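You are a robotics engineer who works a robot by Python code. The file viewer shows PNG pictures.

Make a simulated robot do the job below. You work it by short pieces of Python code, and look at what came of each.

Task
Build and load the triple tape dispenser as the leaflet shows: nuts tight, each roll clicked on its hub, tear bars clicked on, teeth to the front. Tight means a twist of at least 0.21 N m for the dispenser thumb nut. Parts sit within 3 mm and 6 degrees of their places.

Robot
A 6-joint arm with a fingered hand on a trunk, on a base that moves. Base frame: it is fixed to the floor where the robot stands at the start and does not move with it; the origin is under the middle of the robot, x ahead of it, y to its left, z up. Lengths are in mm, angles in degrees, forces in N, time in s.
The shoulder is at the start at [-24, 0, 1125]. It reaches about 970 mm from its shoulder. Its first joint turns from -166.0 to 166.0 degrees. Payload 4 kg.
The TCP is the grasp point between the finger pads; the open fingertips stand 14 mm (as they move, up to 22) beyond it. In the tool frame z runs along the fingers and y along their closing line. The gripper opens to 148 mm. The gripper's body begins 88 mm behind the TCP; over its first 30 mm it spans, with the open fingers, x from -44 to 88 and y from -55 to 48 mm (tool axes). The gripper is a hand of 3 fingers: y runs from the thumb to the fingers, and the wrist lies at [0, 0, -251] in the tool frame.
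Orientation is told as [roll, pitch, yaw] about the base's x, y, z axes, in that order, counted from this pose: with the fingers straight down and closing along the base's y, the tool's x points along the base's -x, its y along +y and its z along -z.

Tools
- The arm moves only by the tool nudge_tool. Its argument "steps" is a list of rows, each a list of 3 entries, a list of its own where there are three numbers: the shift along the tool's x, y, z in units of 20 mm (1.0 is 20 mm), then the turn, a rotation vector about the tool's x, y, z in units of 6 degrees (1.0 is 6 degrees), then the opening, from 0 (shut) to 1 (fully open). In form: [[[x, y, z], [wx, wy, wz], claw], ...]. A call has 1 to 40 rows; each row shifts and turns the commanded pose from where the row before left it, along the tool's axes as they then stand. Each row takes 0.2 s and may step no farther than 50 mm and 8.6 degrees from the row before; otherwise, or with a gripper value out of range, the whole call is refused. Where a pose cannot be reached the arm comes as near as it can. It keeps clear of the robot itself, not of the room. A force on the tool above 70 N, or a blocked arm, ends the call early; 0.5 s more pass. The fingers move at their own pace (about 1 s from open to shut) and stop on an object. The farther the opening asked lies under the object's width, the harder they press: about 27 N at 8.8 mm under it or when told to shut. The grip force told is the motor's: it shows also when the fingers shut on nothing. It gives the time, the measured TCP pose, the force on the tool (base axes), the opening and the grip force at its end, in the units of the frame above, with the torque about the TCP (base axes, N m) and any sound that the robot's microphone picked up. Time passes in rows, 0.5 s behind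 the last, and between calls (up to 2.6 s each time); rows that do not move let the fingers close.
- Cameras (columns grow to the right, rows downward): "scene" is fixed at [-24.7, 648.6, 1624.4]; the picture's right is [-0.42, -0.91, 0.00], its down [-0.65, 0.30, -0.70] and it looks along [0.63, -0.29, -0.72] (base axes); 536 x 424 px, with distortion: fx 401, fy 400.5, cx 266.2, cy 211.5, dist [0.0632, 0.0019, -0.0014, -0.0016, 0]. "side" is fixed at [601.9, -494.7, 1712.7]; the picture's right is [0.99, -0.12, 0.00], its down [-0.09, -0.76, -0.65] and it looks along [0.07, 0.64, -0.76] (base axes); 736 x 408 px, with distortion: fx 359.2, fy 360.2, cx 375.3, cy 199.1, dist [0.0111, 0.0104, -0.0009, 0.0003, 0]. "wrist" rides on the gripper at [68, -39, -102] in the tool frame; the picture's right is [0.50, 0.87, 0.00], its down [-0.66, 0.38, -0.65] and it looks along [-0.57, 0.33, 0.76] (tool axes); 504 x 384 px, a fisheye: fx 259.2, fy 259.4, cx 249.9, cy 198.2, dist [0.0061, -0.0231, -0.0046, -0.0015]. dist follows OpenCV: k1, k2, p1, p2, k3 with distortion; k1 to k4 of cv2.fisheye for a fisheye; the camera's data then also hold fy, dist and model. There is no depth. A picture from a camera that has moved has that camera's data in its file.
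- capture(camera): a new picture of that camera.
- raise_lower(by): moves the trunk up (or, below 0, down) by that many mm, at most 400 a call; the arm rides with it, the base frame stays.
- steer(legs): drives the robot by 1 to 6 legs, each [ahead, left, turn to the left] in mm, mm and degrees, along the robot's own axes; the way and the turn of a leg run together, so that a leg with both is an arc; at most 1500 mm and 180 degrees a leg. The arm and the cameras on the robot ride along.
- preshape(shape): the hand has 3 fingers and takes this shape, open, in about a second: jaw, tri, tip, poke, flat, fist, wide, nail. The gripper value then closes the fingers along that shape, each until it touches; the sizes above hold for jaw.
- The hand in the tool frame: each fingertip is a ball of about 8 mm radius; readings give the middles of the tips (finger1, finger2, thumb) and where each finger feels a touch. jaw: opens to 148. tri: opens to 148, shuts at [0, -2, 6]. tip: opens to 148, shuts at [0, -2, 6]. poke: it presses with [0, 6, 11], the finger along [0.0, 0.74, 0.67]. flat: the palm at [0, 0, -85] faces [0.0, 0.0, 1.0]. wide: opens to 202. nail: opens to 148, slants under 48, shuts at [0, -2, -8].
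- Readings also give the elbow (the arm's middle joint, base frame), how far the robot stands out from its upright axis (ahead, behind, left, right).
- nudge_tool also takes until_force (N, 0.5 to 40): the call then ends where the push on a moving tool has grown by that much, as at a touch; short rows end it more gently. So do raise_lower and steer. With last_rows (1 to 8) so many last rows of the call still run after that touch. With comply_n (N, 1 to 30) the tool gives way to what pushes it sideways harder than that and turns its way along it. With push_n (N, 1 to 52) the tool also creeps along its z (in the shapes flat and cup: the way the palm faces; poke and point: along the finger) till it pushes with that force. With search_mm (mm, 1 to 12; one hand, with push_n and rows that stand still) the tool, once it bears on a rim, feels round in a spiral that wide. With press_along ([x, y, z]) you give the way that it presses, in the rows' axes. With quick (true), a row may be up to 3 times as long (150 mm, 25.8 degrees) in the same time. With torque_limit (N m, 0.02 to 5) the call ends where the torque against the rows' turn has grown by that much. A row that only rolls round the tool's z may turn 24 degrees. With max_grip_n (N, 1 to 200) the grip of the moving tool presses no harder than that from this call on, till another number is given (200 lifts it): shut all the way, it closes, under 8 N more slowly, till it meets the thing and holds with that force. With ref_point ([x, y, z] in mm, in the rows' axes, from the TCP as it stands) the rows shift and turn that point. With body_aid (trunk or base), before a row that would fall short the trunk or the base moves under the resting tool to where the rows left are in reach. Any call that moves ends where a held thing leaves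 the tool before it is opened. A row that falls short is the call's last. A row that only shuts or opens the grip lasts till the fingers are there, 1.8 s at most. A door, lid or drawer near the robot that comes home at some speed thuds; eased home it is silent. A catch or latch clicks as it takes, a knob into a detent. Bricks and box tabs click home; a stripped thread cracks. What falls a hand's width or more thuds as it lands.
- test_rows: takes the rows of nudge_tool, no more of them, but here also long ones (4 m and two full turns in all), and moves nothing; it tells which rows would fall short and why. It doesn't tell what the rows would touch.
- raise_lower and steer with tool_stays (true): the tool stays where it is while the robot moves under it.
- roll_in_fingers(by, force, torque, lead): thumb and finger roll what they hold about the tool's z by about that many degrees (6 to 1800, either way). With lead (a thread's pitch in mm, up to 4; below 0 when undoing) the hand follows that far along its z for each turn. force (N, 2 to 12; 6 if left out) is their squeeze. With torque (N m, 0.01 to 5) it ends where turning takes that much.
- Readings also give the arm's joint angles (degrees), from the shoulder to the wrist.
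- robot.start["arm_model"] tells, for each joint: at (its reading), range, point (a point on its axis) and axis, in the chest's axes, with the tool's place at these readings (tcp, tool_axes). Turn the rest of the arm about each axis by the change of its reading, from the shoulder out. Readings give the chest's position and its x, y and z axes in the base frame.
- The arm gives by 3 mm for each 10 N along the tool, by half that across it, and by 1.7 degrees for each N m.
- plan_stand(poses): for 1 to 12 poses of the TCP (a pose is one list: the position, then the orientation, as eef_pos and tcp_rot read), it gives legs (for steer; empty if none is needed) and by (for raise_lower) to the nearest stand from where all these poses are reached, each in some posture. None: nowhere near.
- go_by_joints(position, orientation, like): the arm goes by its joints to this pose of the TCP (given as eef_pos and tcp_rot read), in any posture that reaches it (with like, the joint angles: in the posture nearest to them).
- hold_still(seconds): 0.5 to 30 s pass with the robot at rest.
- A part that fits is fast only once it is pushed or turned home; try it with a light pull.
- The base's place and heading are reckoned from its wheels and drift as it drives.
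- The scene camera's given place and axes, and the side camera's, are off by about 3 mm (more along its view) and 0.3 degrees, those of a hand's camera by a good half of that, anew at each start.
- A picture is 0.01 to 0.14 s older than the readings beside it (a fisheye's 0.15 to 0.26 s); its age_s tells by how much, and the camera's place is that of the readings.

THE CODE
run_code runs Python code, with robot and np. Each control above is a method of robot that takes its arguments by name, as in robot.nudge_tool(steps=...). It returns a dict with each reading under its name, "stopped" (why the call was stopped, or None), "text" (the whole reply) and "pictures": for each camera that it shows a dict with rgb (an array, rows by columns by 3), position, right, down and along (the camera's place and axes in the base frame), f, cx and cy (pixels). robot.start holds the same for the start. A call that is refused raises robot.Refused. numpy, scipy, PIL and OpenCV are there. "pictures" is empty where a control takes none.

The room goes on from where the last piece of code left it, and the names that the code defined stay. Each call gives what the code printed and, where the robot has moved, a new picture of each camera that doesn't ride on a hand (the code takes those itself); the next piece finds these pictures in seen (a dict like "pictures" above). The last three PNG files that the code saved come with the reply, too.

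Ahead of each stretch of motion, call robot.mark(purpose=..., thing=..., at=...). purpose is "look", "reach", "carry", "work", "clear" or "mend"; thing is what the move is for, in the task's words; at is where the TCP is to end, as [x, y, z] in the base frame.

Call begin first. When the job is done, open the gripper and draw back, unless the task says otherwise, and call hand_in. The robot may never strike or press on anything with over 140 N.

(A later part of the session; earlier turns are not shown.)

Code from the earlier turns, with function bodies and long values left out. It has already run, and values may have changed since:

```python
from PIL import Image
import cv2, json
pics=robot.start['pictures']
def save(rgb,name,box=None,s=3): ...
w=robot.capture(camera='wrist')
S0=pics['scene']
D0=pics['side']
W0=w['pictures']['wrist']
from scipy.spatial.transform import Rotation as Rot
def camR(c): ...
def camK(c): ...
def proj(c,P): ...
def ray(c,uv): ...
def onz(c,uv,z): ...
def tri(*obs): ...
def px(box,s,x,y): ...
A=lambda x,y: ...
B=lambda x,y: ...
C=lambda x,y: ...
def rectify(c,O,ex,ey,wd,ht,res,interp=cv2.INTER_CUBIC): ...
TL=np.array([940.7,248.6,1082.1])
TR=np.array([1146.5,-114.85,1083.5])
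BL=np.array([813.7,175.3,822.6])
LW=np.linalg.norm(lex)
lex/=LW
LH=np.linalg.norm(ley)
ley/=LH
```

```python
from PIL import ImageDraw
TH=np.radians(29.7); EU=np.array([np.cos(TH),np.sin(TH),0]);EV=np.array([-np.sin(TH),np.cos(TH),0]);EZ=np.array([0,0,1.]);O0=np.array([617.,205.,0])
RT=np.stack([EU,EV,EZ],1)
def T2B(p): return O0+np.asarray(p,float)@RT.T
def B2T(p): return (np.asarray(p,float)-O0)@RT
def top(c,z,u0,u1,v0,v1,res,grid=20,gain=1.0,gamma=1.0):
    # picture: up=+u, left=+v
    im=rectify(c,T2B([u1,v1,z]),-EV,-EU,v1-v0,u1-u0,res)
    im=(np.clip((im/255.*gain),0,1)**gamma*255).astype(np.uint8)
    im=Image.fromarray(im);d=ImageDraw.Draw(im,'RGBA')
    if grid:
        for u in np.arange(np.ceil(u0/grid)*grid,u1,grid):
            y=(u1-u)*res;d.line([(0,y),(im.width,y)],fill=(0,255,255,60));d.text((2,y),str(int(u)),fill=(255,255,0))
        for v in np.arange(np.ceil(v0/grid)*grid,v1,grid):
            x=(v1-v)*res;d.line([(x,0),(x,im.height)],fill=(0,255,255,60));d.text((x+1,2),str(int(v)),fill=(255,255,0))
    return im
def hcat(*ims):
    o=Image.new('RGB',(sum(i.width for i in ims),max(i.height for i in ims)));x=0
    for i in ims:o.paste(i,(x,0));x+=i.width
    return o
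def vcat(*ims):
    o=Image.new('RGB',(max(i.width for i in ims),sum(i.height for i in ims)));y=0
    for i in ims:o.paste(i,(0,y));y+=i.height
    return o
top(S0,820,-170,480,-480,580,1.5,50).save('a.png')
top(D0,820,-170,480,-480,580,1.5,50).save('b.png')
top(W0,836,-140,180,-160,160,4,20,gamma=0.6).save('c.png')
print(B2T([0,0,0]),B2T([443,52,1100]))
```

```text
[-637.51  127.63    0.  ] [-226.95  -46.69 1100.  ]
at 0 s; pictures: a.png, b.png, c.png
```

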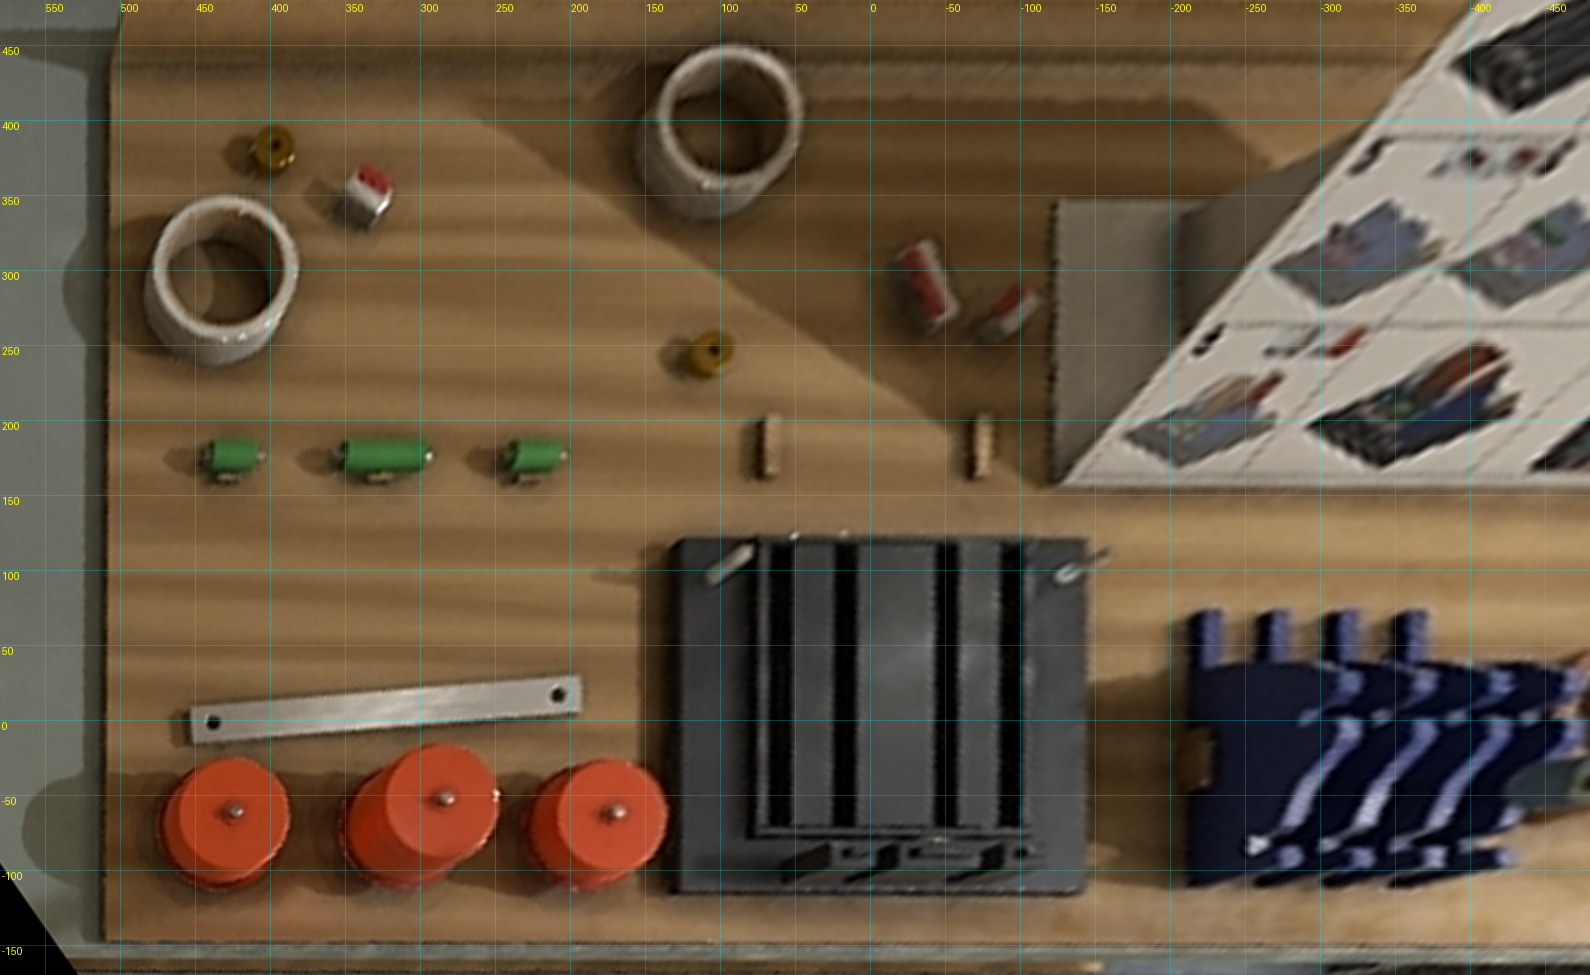

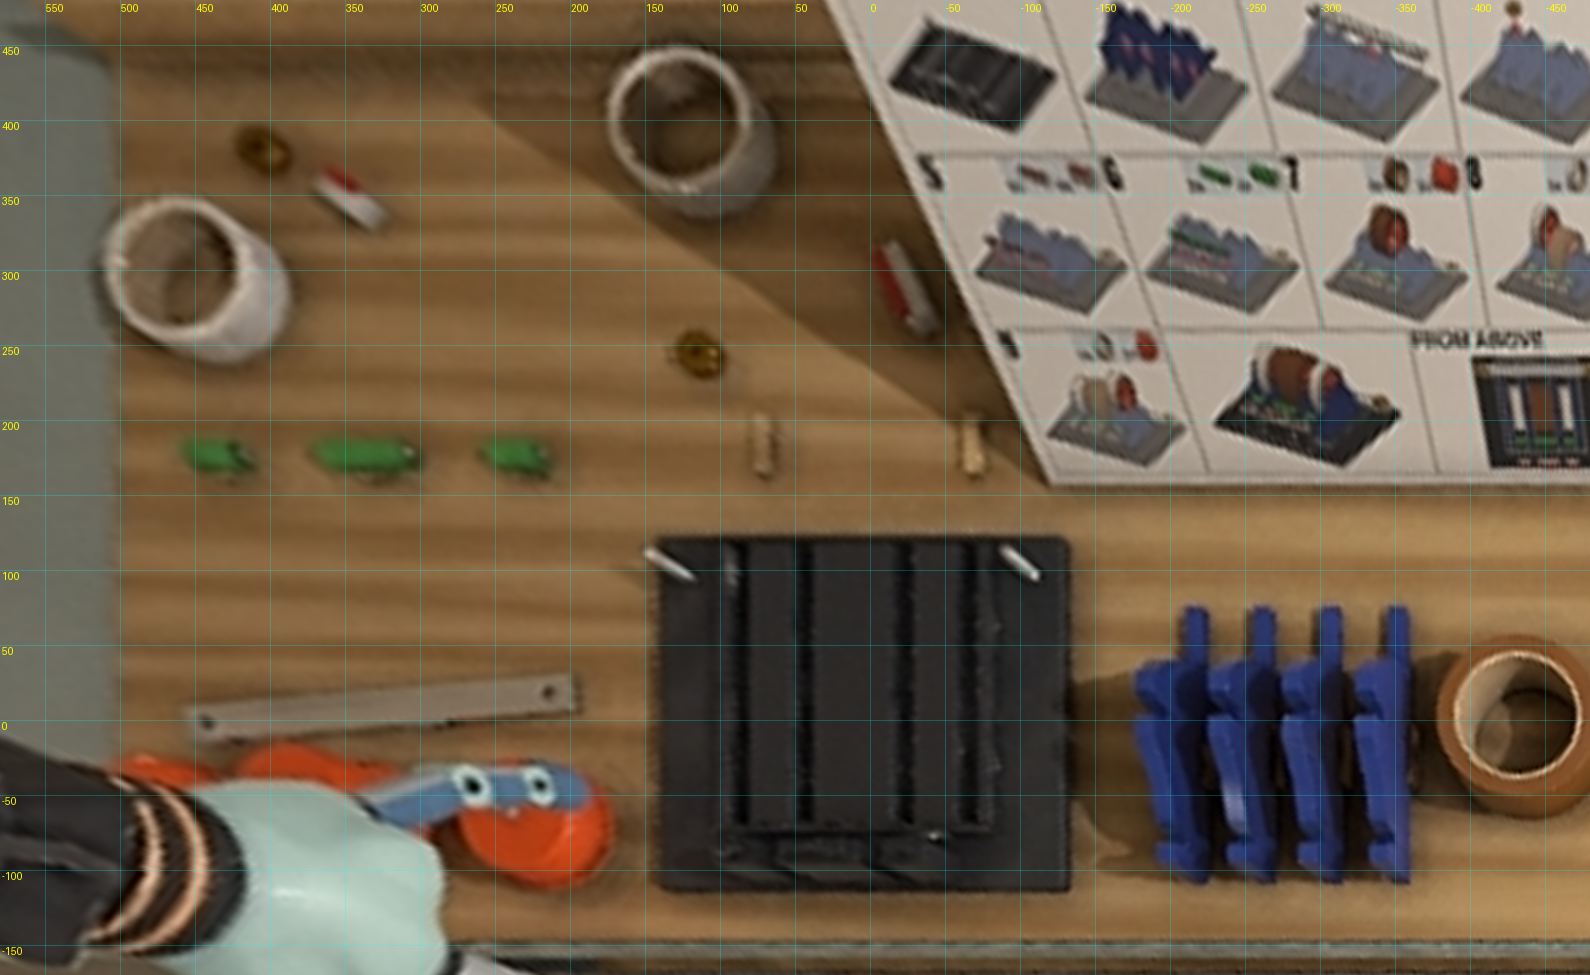

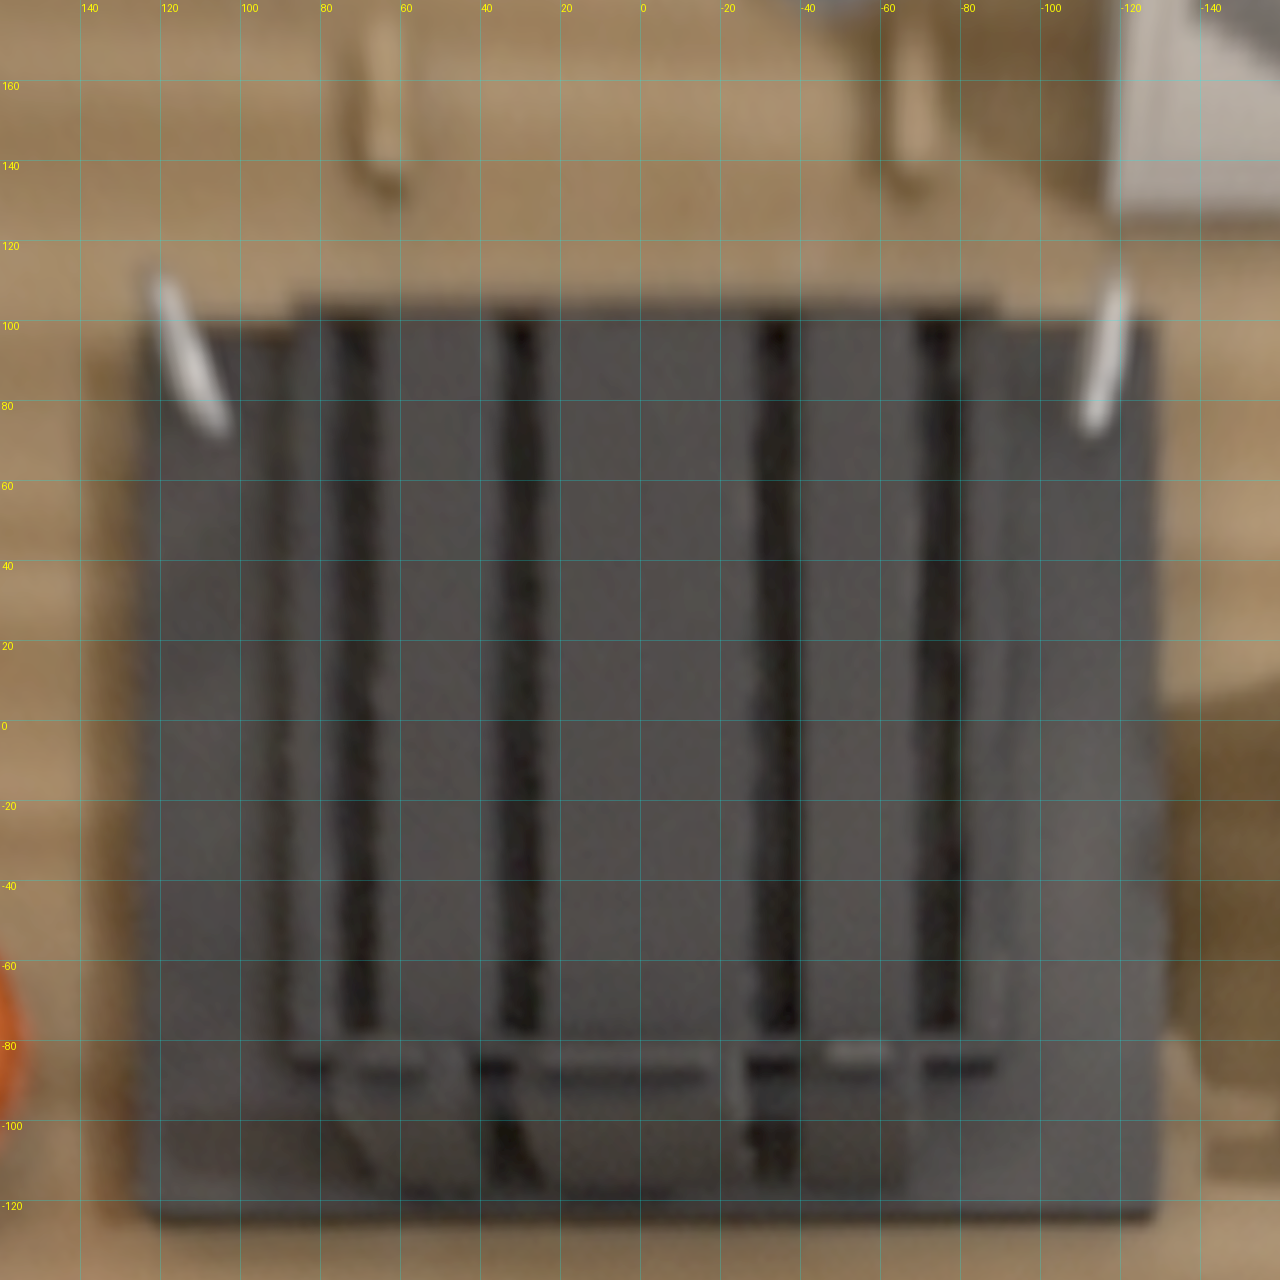

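```python
def plane(c,O,ex,ey,x0,x1,y0,y1,res,grid=10,gamma=1.0,gain=1.0):
    # O,ex,ey in table frame; picture right=ex, up=ey
    ex=np.asarray(ex,float);ey=np.asarray(ey,float)
    im=rectify(c,T2B(np.asarray(O)+ex*x0+ey*y1),RT@ex,-(RT@ey),x1-x0,y1-y0,res)
    im=(np.clip((im/255.*gain),0,1)**gamma*255).astype(np.uint8)
    im=Image.fromarray(im);d=ImageDraw.Draw(im,'RGBA')
    if grid:
        for y in np.arange(np.ceil(y0/grid)*grid,y1,grid):
            Y=(y1-y)*res;d.line([(0,Y),(im.width,Y)],fill=(0,255,255,50));d.text((2,Y),str(int(y)),fill=(255,255,0))
        for x in np.arange(np.ceil(x0/grid)*grid,x1,grid):
            X=(x-x0)*res;d.line([(X,0),(X,im.height)],fill=(0,255,255,50));d.text((X+1,2),str(int(x)),fill=(255,255,0))
    return im
vcat(plane(S0,[0,-212,0],[1,0,0],[0,0,1],-130,90,800,930,5,gamma=0.6),plane(D0,[0,-359,0],[1,0,0],[0,0,1],-130,90,800,930,5,gamma=0.6)).save('a.png')
save(S0['rgb'],'b.png',(380,0,536,200),6)
save(D0['rgb'],'c.png',(0,0,340,408),3)
for n,a,b in [('tail1',B(610,378),C(737,797)),('tail2',B(652,335),C(787,852)),('tail3',B(692,292),C(845,910)),('tail4',B(730,250),C(899,970)),
 ('peak1',B(768,320),C(640,800)),('peak2',B(808,275),C(698,858)),('peak3',B(847,232),C(757,920)),('peak4',B(883,190),C(817,985)),
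 ('nose1',B(940,441),C(493,922)),('nose2',B(977,393),C(543,986)),('nose3',B(1013,345),C(597,1052)),('nose4',B(1049,301),C(653,1122)),
 ('fpeak1',B(820,342),C(598,824)),('fpeak4',B(938,210),C(770,1015)),('brown',B(955,168),C(912,1165))]:
    P,e=tri((S0,a),(D0,b));print(n,B2T(P),e)
R0=np.diag([-1.,1,-1])
def rpy2R(r): return Rot.from_euler('xyz',r,degrees=True).as_matrix()@R0
def R2rpy(R): return Rot.from_matrix(R@R0).as_euler('xyz',degrees=True)
def PS(pl):
    r=robot.plan_stand(poses=[[*map(float,T2B(p)),*o] for p,o in pl]);print(r['text'])
o=[0,0,29.7]
PS([([0,-350,900],o),([0,72,900],o),([92,0,850],o)])
PS([([0,-350,900],o),([0,72,900],o),([92,0,850],o),([0,320,830],o),([240,110,830],o),([92,-115,850],o)])
PS([([0,-350,900],o),([375,400,830],o),([380,110,830],o),([92,-115,850],o)])
PS([([375,400,830],o),([380,110,830],o),([92,-115,850],o),([-100,-50,870],o)])
```

```text
tail1 [  68.13 -218.89  829.18] [array([-0.3, -0.3]), array([-0.3,  0.3])]
tail2 [  67.28 -263.21  829.28] [array([-0.3, -0.2]), array([-0.3,  0.3])]
tail3 [  68.23 -309.49  828.99] [array([-0.4, -0.3]), array([-0.4,  0.4])]
tail4 [  67.38 -353.43  830.14] [array([-0.2, -0.2]), array([-0.2,  0.2])]
peak1 [  -8.81 -220.33  899.76] [array([-0.3, -0.3]), array([-0.4,  0.3])]
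peak2 [  -7.39 -265.53  899.32] [array([-0.6, -0.5]), array([-0.6,  0.6])]
peak3 [  -6.73 -310.56  898.89] [array([-0.7, -0.6]), array([-0.8,  0.8])]
peak4 [  -6.12 -354.86  898.75] [array([-0.7, -0.5]), array([-0.8,  0.8])]
nose1 [-104.79 -219.37  870.37] [array([-0.5, -0.3]), array([-0.5,  0.4])]
nose2 [-104.85 -263.72  869.92] [array([-0.3, -0.2]), array([-0.4,  0.3])]
nose3 [-104.52 -308.33  870.53] [array([-0.3, -0.2]), array([-0.4,  0.3])]
nose4 [-104.87 -352.65  870.51] [array([-0.4, -0.3]), array([-0.5,  0.4])]
fpeak1 [ -36.47 -218.98  899.97] [array([-0.5, -0.4]), array([-0.5,  0.5])]
fpeak4 [ -36.27 -353.42  899.6 ] [array([-0.9, -0.7]), array([-1. ,  0.9])]
brown [ -16.82 -441.15  867.01] [array([-0.2, -0.2]), array([-0.3,  0.3])]
legs: [[300.0, 0.0, 0.0]]
by: 0.0
legs: [[300.0, 0.0, 0.0]]
by: 0.0
legs: None
by: None
legs: None
by: None
at 0 s; pictures: scene, side, a.png, b.png, c.png
```

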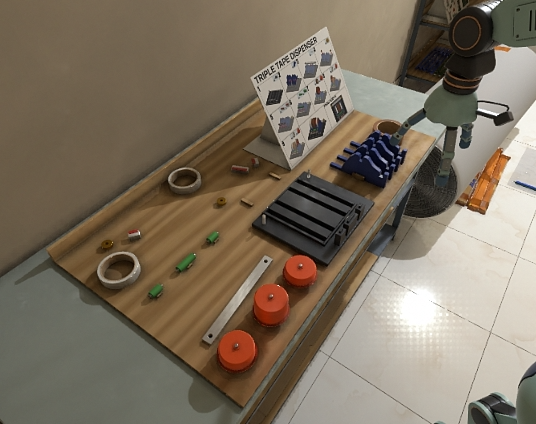

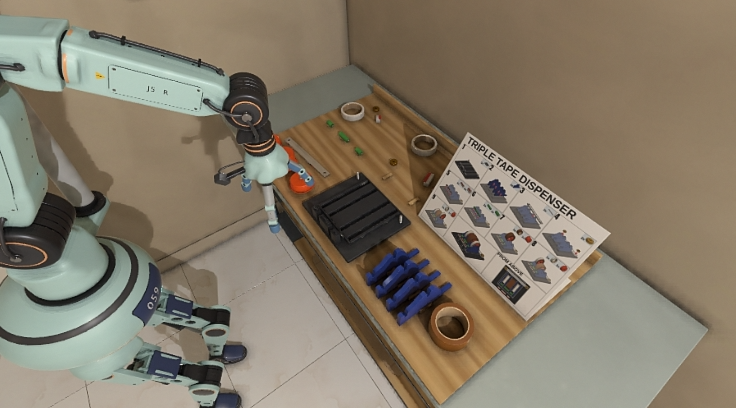

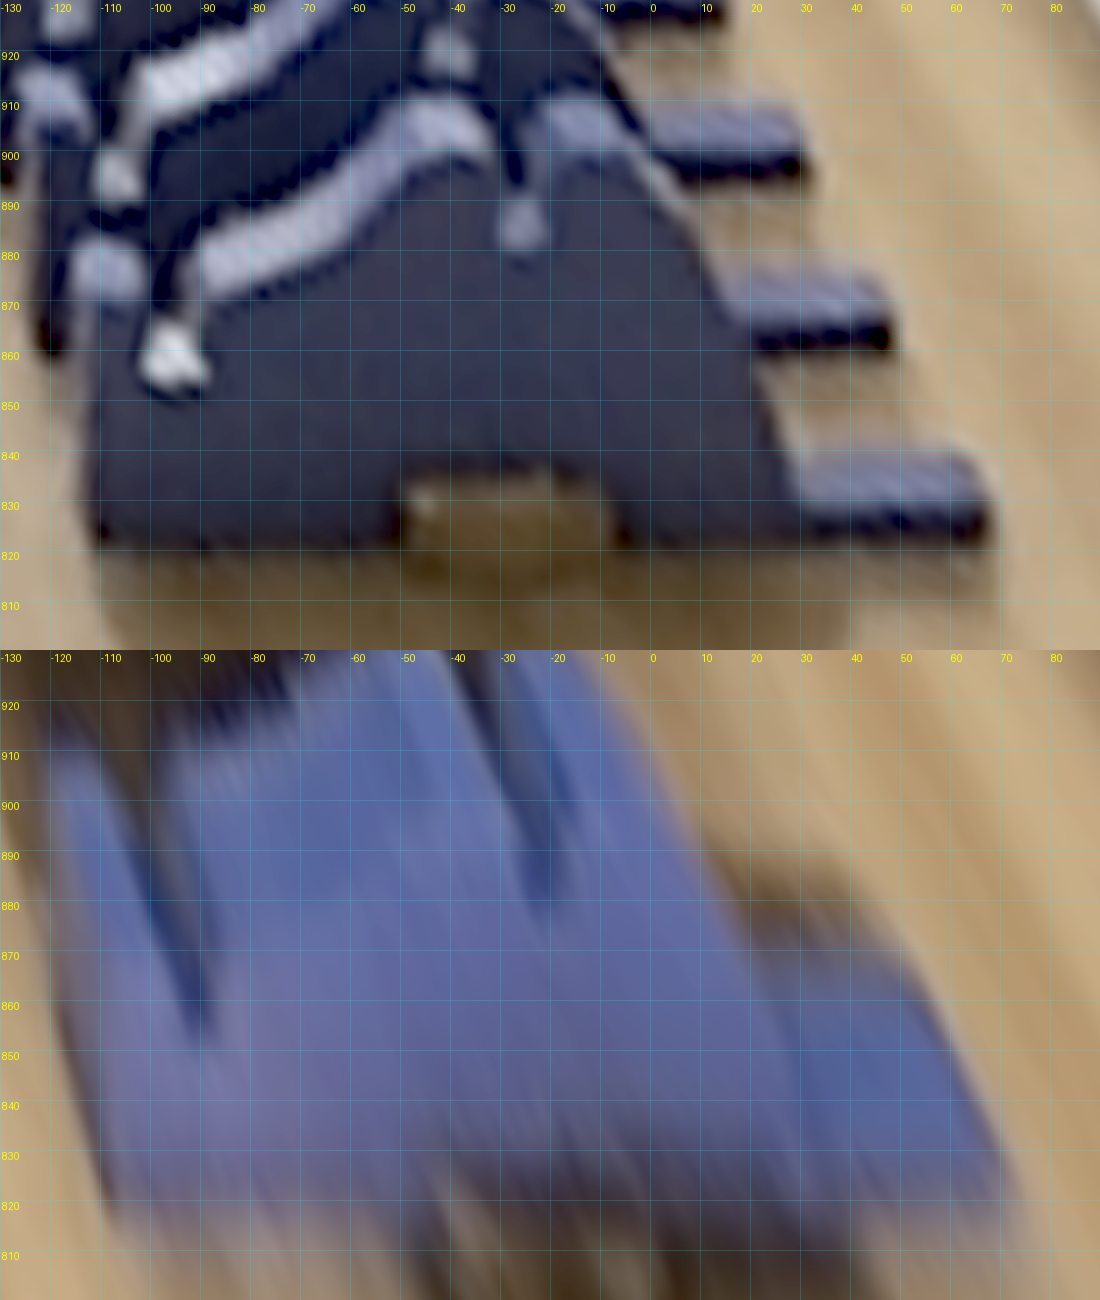

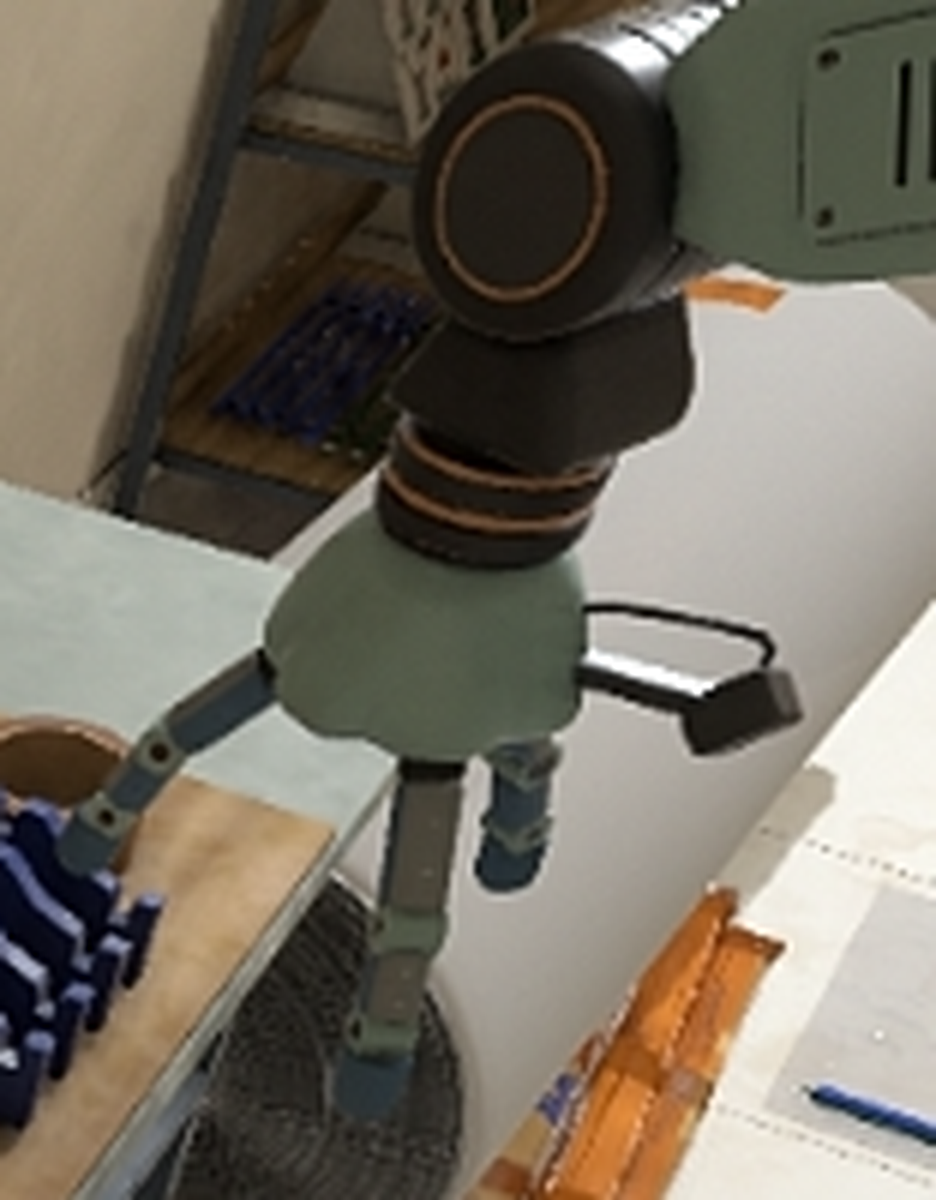

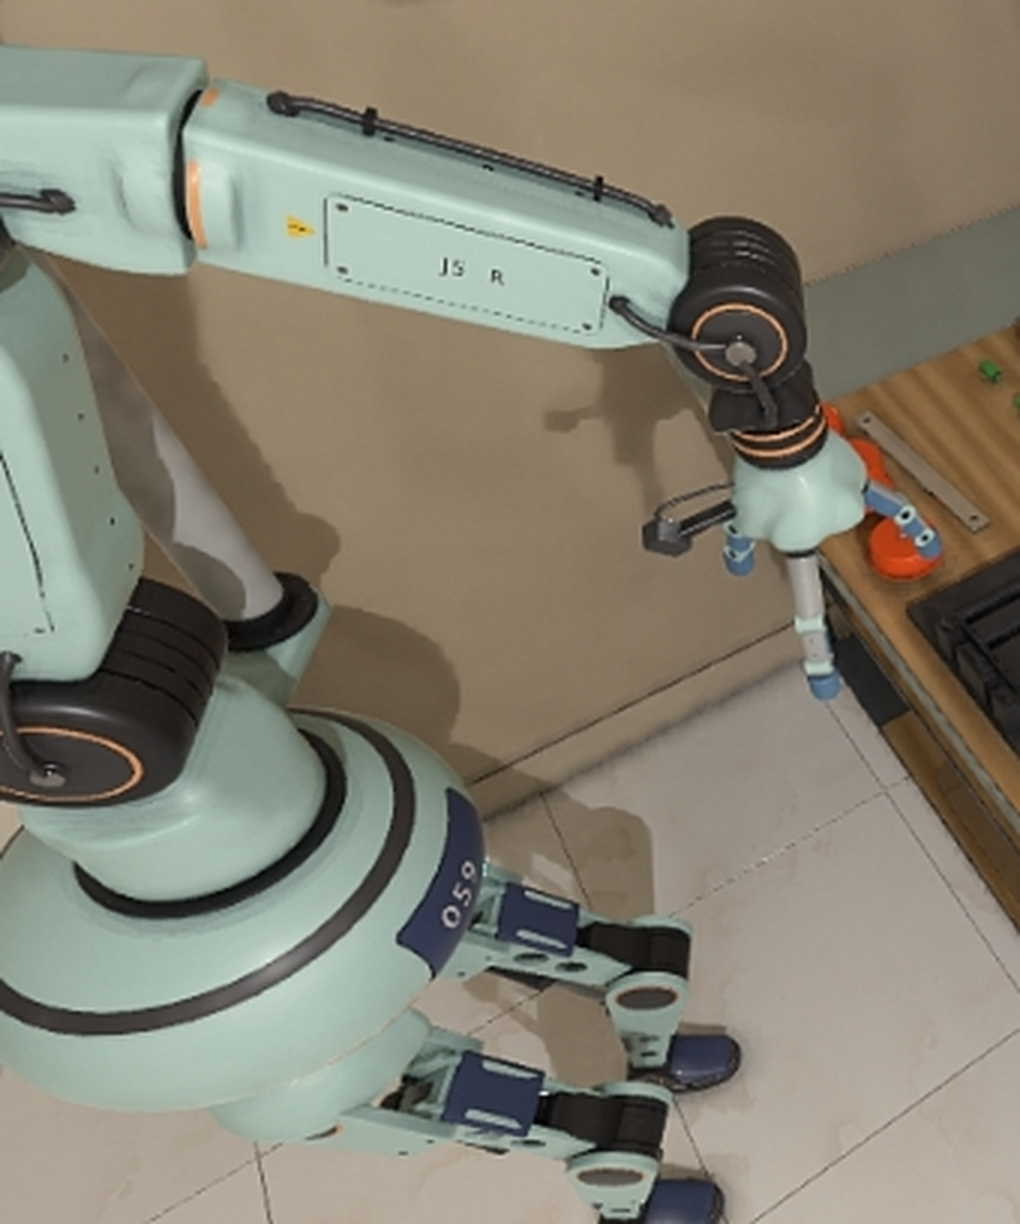

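```python
def ony(c,uv,y):
    r=ray(c,uv);return c['position']+r*(y-c['position'][1])/r[1]
E=lambda x,y:px((0,0),3,x,y)
for n,p,y in [('body front',E(483,850),0),('body front2',E(455,880),-20),('knee L',E(690,945),110),('knee R',E(668,1120),-110)]:
    print(n,ony(D0,p,y))
print('toe L',onz(D0,E(740,1058),30),'toe R',onz(D0,E(722,1203),30))
print('wall foot',onz(D0,E(470,785),0),onz(D0,E(790,625),0),B2T(onz(D0,E(470,785),0)),B2T(onz(D0,E(790,625),0)))
print('wall foot',B2T(onz(D0,E(470,838),0)),B2T(onz(D0,E(790,655),0)))
hcat(top(D0,0,-1100,400,-900,1400,0.5,100),top(S0,0,-1100,400,-1300,700,0.5,100)).save('a.png')
AM=robot.start['arm_model']
IDX=[0,1,3,4,5,6]
def fk_chest(q,pts=False):
    R=np.eye(3);t=np.zeros(3);out=[]
    for i in IDX:
        p=np.array(AM['point'][i]);a=np.array(AM['axis'][i]);a=a/np.linalg.norm(a)
        out.append(R@p+t)
        Ri=Rot.from_rotvec(a*np.radians(q[i]-AM['at'][i])).as_matrix()
        t=t+R@(p-Ri@p);R=R@Ri
    P=R@np.array(AM['tcp'])+t;Rt=R@np.array(AM['tool_axes']).T
    return (P,Rt,out) if pts else (P,Rt)
st=robot.start
P,Rt=fk_chest(st['joint angles']);Cax=np.array(st['chest axes']).T
print(Cax@P+st['chest position'],Cax@Rt)
for q in ([0,0,0,2,0,0,0],[0,0,0,10,0,0,0],[0,0,0,20,0,0,0],[0,0,0,30,0,0,0]):
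    P,Rt,o=fk_chest(q,True);print(q,o[1],o[2],o[4],np.linalg.norm(o[4]-o[1]))
```

```text
body front [106.32   0.   870.53]
body front2 [ 84.67 -20.   860.44]
knee L [120.9  110.   402.22]
knee R [ 145.42 -110.    453.8 ]
toe L [84.5  94.69 30.  ] toe R [ 83.11 -98.06  30.  ]
wall foot [-463.79  647.48    0.  ] [ 76.99 958.84   0.  ] [-719.58  919.84    0.  ] [-95.57 922.36   0.  ]
wall foot [-748.42  810.02    0.  ] [-128.48  851.37    0.  ]
[ 443.25   52.76 1100.28] [[-1.  0. -0.]
 [ 0.  1.  0.]
 [ 0.  0. -1.]]
[0, 0, 0, 2, 0, 0, 0] [30.  0.  0.] [ 68.04  -0.01 374.36] [ 42.05   0.   721.1 ] 721.2032078012294
[0, 0, 0, 10, 0, 0, 0] [30.  0.  0.] [ 68.04  -0.01 374.36] [ 90.56  -0.   721.35] 723.8830517828692
[0, 0, 0, 20, 0, 0, 0] [30.  0.  0.] [ 68.04  -0.01 374.36] [150.47  -0.   712.16] 722.2812986672242
[0, 0, 0, 30, 0, 0, 0] [30.  0.  0.] [ 68.04  -0.01 374.36] [207.88  -0.01 692.72] 715.1912098152363
at 0 s; pictures: none, as the robot has not moved
```

View /workdir/runs/start0/a.png

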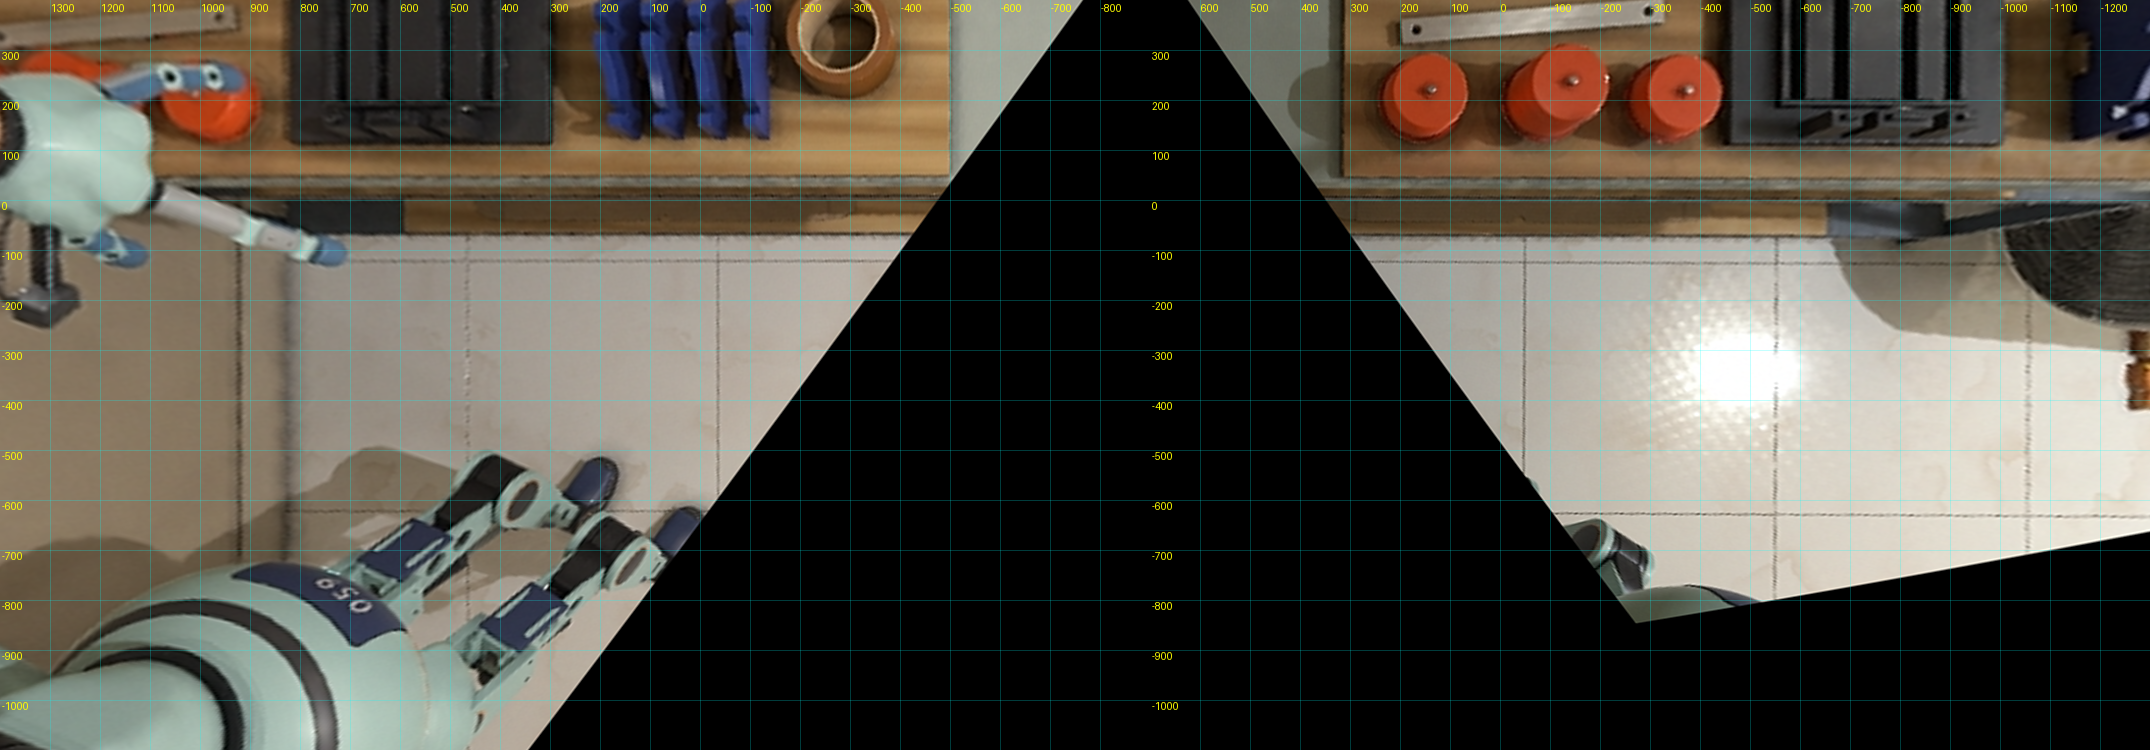

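```python
from scipy.optimize import least_squares
ch=np.array(st['chest position']);Cax=np.array(st['chest axes']).T
def circfit(pts):
    rs=[ray(D0,E(*p)) for p in pts]
    def f(x):
        h,r,cx=x
        c=ch+Cax@np.array([cx,0,h]);n=Cax[:,2]
        out=[]
        for d in rs:
            P=D0['position']+d*((c-D0['position'])@n)/(d@n);out.append(np.linalg.norm(P-c)-r)
        return out
    s=least_squares(f,[-250,200,0]);print(s.x,ch+Cax@np.array([s.x[2],0,s.x[0]]),np.round(s.fun,1))
circfit([(300,715),(370,742),(403,800),(395,860),(350,925),(270,980),(170,1015),(80,1020),(5,995)])
circfit([(483,850),(440,960),(330,1050),(200,1100),(100,1110),(0,1085),(420,755),(465,795)])
circfit([(305,735),(335,785),(305,850),(240,895),(160,910),(95,890)])
```

```text
[-223.62  133.88    0.67] [-83.9    0.1  908.56] [ 1.7 -2.1 -2.2  1.3  3.3  0.2 -2.1 -2.   1.9]
[-304.05  171.31   -5.13] [-100.28    0.1   829.6 ] [ 3.4  4.4 -1.7 -4.9 -2.6  5.7 -3.4 -1. ]
[-162.33   78.48   29.96] [-46.76   0.1  965.44] [ 1.2 -2.1  0.5  1.7 -1.1 -0.1]
at 0 s; pictures: none, as the robot has not moved
```

```python
def PS(pl):
    r=robot.plan_stand(poses=[[*map(float,T2B(p)),*o] for p,o in pl])
    s=''
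    if r.get('legs'):
        x,y,h=cur_base
        for a,l,t in r['legs']:
            hh=np.radians(h+t/2);x+=a*np.cos(hh)-l*np.sin(hh);y+=a*np.sin(hh)+l*np.cos(hh);h+=t
        s=(B2T([x,y,0]),h)
    print(r['legs'],r['by'],s)
cur_base=st['robot x, y, heading']
PS([([375,400,830],o)])
PS([([385,110,840],o)])
PS([([345,338,830],o)])
PS([([275,-30,830],o)])
PS([([240,110,830],o)])
PS([([285,440,830],o)])
PS([([375,400,830],[0,-20,29.7])])
PS([([375,400,830],o),([92,115,850],o)])
print(robot.test_rows(steps=[[[-10,0,10],[0,0,0],1]])['text'])
print(robot.test_rows(steps=[[[-14,0,13.5],[0,0,0],1]])['text'])
print(robot.test_rows(steps=[[[-18,0,13.5],[0,0,0],1]])['text'])
```

```text
Traceback (most recent call last):
  File "code9", line 12, in <module>
    PS([([375,400,830],o)])
    ~~^^^^^^^^^^^^^^^^^^^^^
  File "code9", line 3, in PS
    r=robot.plan_stand(poses=[[*map(float,T2B(p)),*o] for p,o in pl])
Refused: a pose must be a list of 6 entries
at 0 s; pictures: none, as the robot has not moved
```

```python
o=[0,0,29.7]
PS([([375,400,830],o)])
PS([([385,110,840],o)])
PS([([345,338,830],o)])
PS([([275,-30,830],o)])
PS([([240,110,830],o)])
PS([([285,440,830],o)])
PS([([375,400,830],[0,-20,29.7])])
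PS([([375,400,830],o),([92,115,850],o)])
print(robot.test_rows(steps=[[[-10,0,10],[0,0,0],1]])['text'])
print(robot.test_rows(steps=[[[-14,0,13.5],[0,0,0],1]])['text'])
print(robot.test_rows(steps=[[[-18,0,13.5],[0,0,0],1]])['text'])
```

```text
None None 
None None 
None None 
[[300.0, 0.0, 0.0]] 0.0 (array([-376.61,  -25.71,    0.  ]), -0.1)
[[225.0, 150.0, 0.0]] 0.0 (array([-367.15,  141.73,    0.  ]), -0.1)
[[75.0, 375.0, 0.0], [0.0, 0.0, -30.0]] 0.0 (array([-385.49,  411.53,    0.  ]), -30.1)
[[75.0, 375.0, 0.0], [0.0, 0.0, -60.0]] 0.0 (array([-385.49,  411.53,    0.  ]), -60.1)
None None 
every row is in reach
fingertips at the last pose, as now bent (base frame): [[573.0, 94.0, 894.0], [715.0, 94.0, 894.0], [644.0, -29.0, 894.0]]
would fall short: row 1 (row 1: the arm is stretched; short by 37.0 mm and 0.0 degrees; no clear posture reaches the last pose from here; it does with the base 100.0 mm ahead and 0.0 to the left; it does with the tool turned by [21.0, -21.0, 0.0] degrees about the base axes; with body_aid the robot looks for a place from which the rows are in reach)
fingertips at the last pose, as now bent (base frame): [[653.0, 94.0, 824.0], [795.0, 94.0, 824.0], [724.0, -29.0, 824.0]]
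would fall short: row 1 (row 1: the arm is stretched; short by 136.0 mm and 0.0 degrees; no clear posture reaches the last pose from here; it does with the base 200.0 mm ahead and 0.0 to the left; with body_aid the robot looks for a place from which the rows are in reach)
fingertips at the last pose, as now bent (base frame): [[733.0, 94.0, 824.0], [875.0, 94.0, 824.0], [804.0, -29.0, 824.0]]
at 0 s; pictures: scene, side
```

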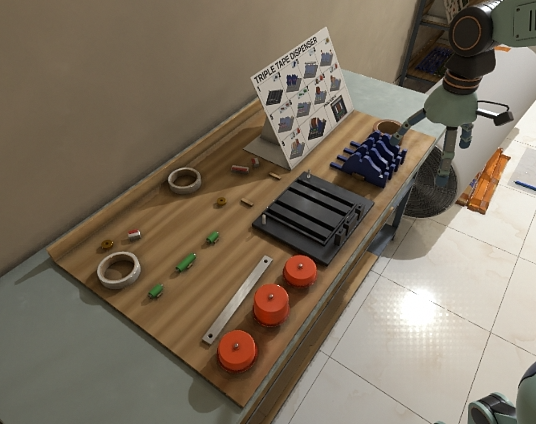

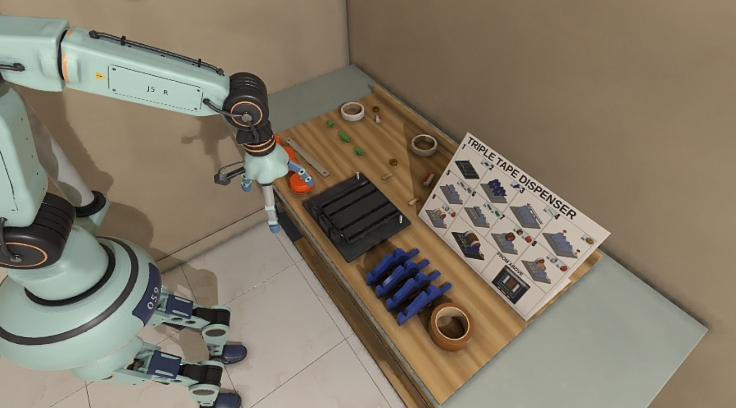

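```python
Wp=lambda x,y:px((0,0),2,x,y)
for n,ob in [('shelf R corner',((S0,B(885,935)),(W0,Wp(272,146)))),('shelf L corner',((D0,C(118,762)),(W0,Wp(746,150)))),('board FL',((S0,np.array([242.5,407.])),(W0,Wp(972,280)))),('board FR',((D0,np.array([440.5,404.])),(W0,Wp(52,270))))]:
    P,e=tri(*ob);print(n,B2T(P),e)
save(W0['rgb'],'a.png',(60,40,460,150),4)
save(S0['rgb'],'b.png',(220,150,450,424),4)
```

```text
shelf R corner [ -92.51 -527.87  151.29] [array([0.3, 0.3]), array([-0. ,  0.4])]
shelf L corner [-98.45 466.92 177.06] [array([-0.6,  0.6]), array([0., 1.])]
board FL [-145.44  507.39  806.44] [array([0.8, 0.8]), array([-0.2,  0.8])]
board FR [-142.71 -547.2   803.85] [array([-0.7,  0.9]), array([0.2, 1. ])]
at 0 s; pictures: a.png, b.png
```

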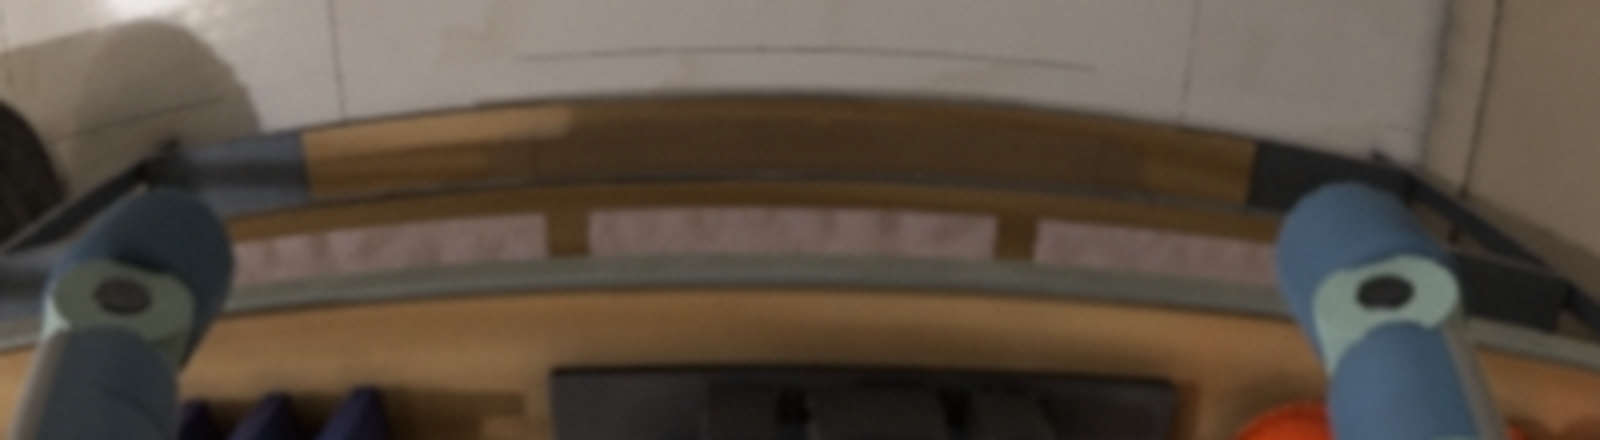

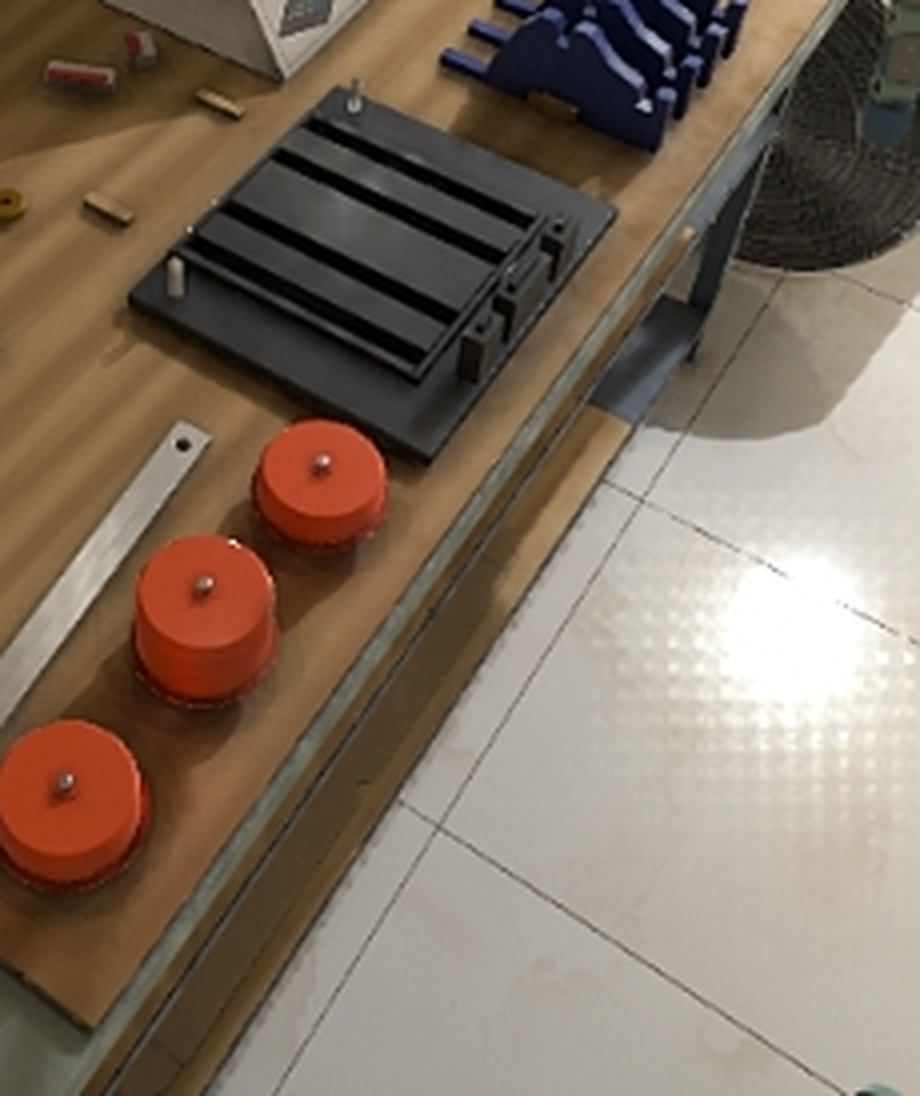

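```python
Sh=lambda x,y:px((380,0),6,x,y)
p0=np.array(st['eef_pos']);Rt0=rpy2R(st['tcp_rot'])
for n,a,b in [('f2 base',Sh(268,668),C(95,365)),('f2 j1',Sh(165,757),C(156,415)),('f2 j2',Sh(112,822),C(188,447)),('f2 tip',Sh(88,848),C(201,460)),('f1 tip',Sh(370,1085),E(739,562)),('th tip',Sh(508,862),E(824,684)),('cam',Sh(742,712),E(665,537)),('th base',Sh(525,720),E(803,553)),('wrist',Sh(545,170),E(740,310))]:
    P,e=tri((S0,a),(D0,b));t=Rt0.T@(P-p0);print(n,t,'r=%.1f'%np.hypot(*t[:2]),e)
print(proj(W0,p0+np.array(st['fingertips'])@Rt0.T)*2+1)
print(Rt0.T@(W0['position']-p0), Rt0.T@camR(W0).T)
```

```text
f2 base [-39.12  16.23 -86.85] r=42.4 [array([-0.7, -0.5]), array([-0.6,  0.5])]
f2 j1 [-58.33  27.99 -43.9 ] r=64.7 [array([-0.3, -0.2]), array([-0.3,  0.2])]
f2 j2 [-67.46  35.32 -13.93] r=76.1 [array([-0.6, -0.4]), array([-0.5,  0.4])]
f2 tip [-71.64  38.85  -1.03] r=81.5 [array([-0.6, -0.4]), array([-0.5,  0.4])]
f1 tip [73.53 38.49 -1.5 ] r=83.0 [array([-0.6, -0.3]), array([-0.5,  0.3])]
th tip [  1.43 -85.97  -2.7 ] r=86.0 [array([-0.6, -0.3]), array([-0.6,  0.4])]
cam [  78.2   -46.87 -118.63] r=91.2 [array([-0.8, -0.3]), array([-0.7,  0.3])]
th base [  8.06 -40.5  -82.05] r=41.3 [array([-4.4, -2.3]), array([-4. ,  2.5])]
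wrist [  -3.34    5.13 -249.69] r=6.1 [array([3.3, 2.3]), array([ 2.9, -2.4])]
[[799.42 219.09]
 [502.32 531.34]
 [207.34 215.74]]
[  66.78  -39.   -101.88] [[ 0.5  -0.65 -0.57]
 [ 0.87  0.38  0.33]
 [-0.   -0.65  0.76]]
at 0 s; pictures: none, as the robot has not moved
```

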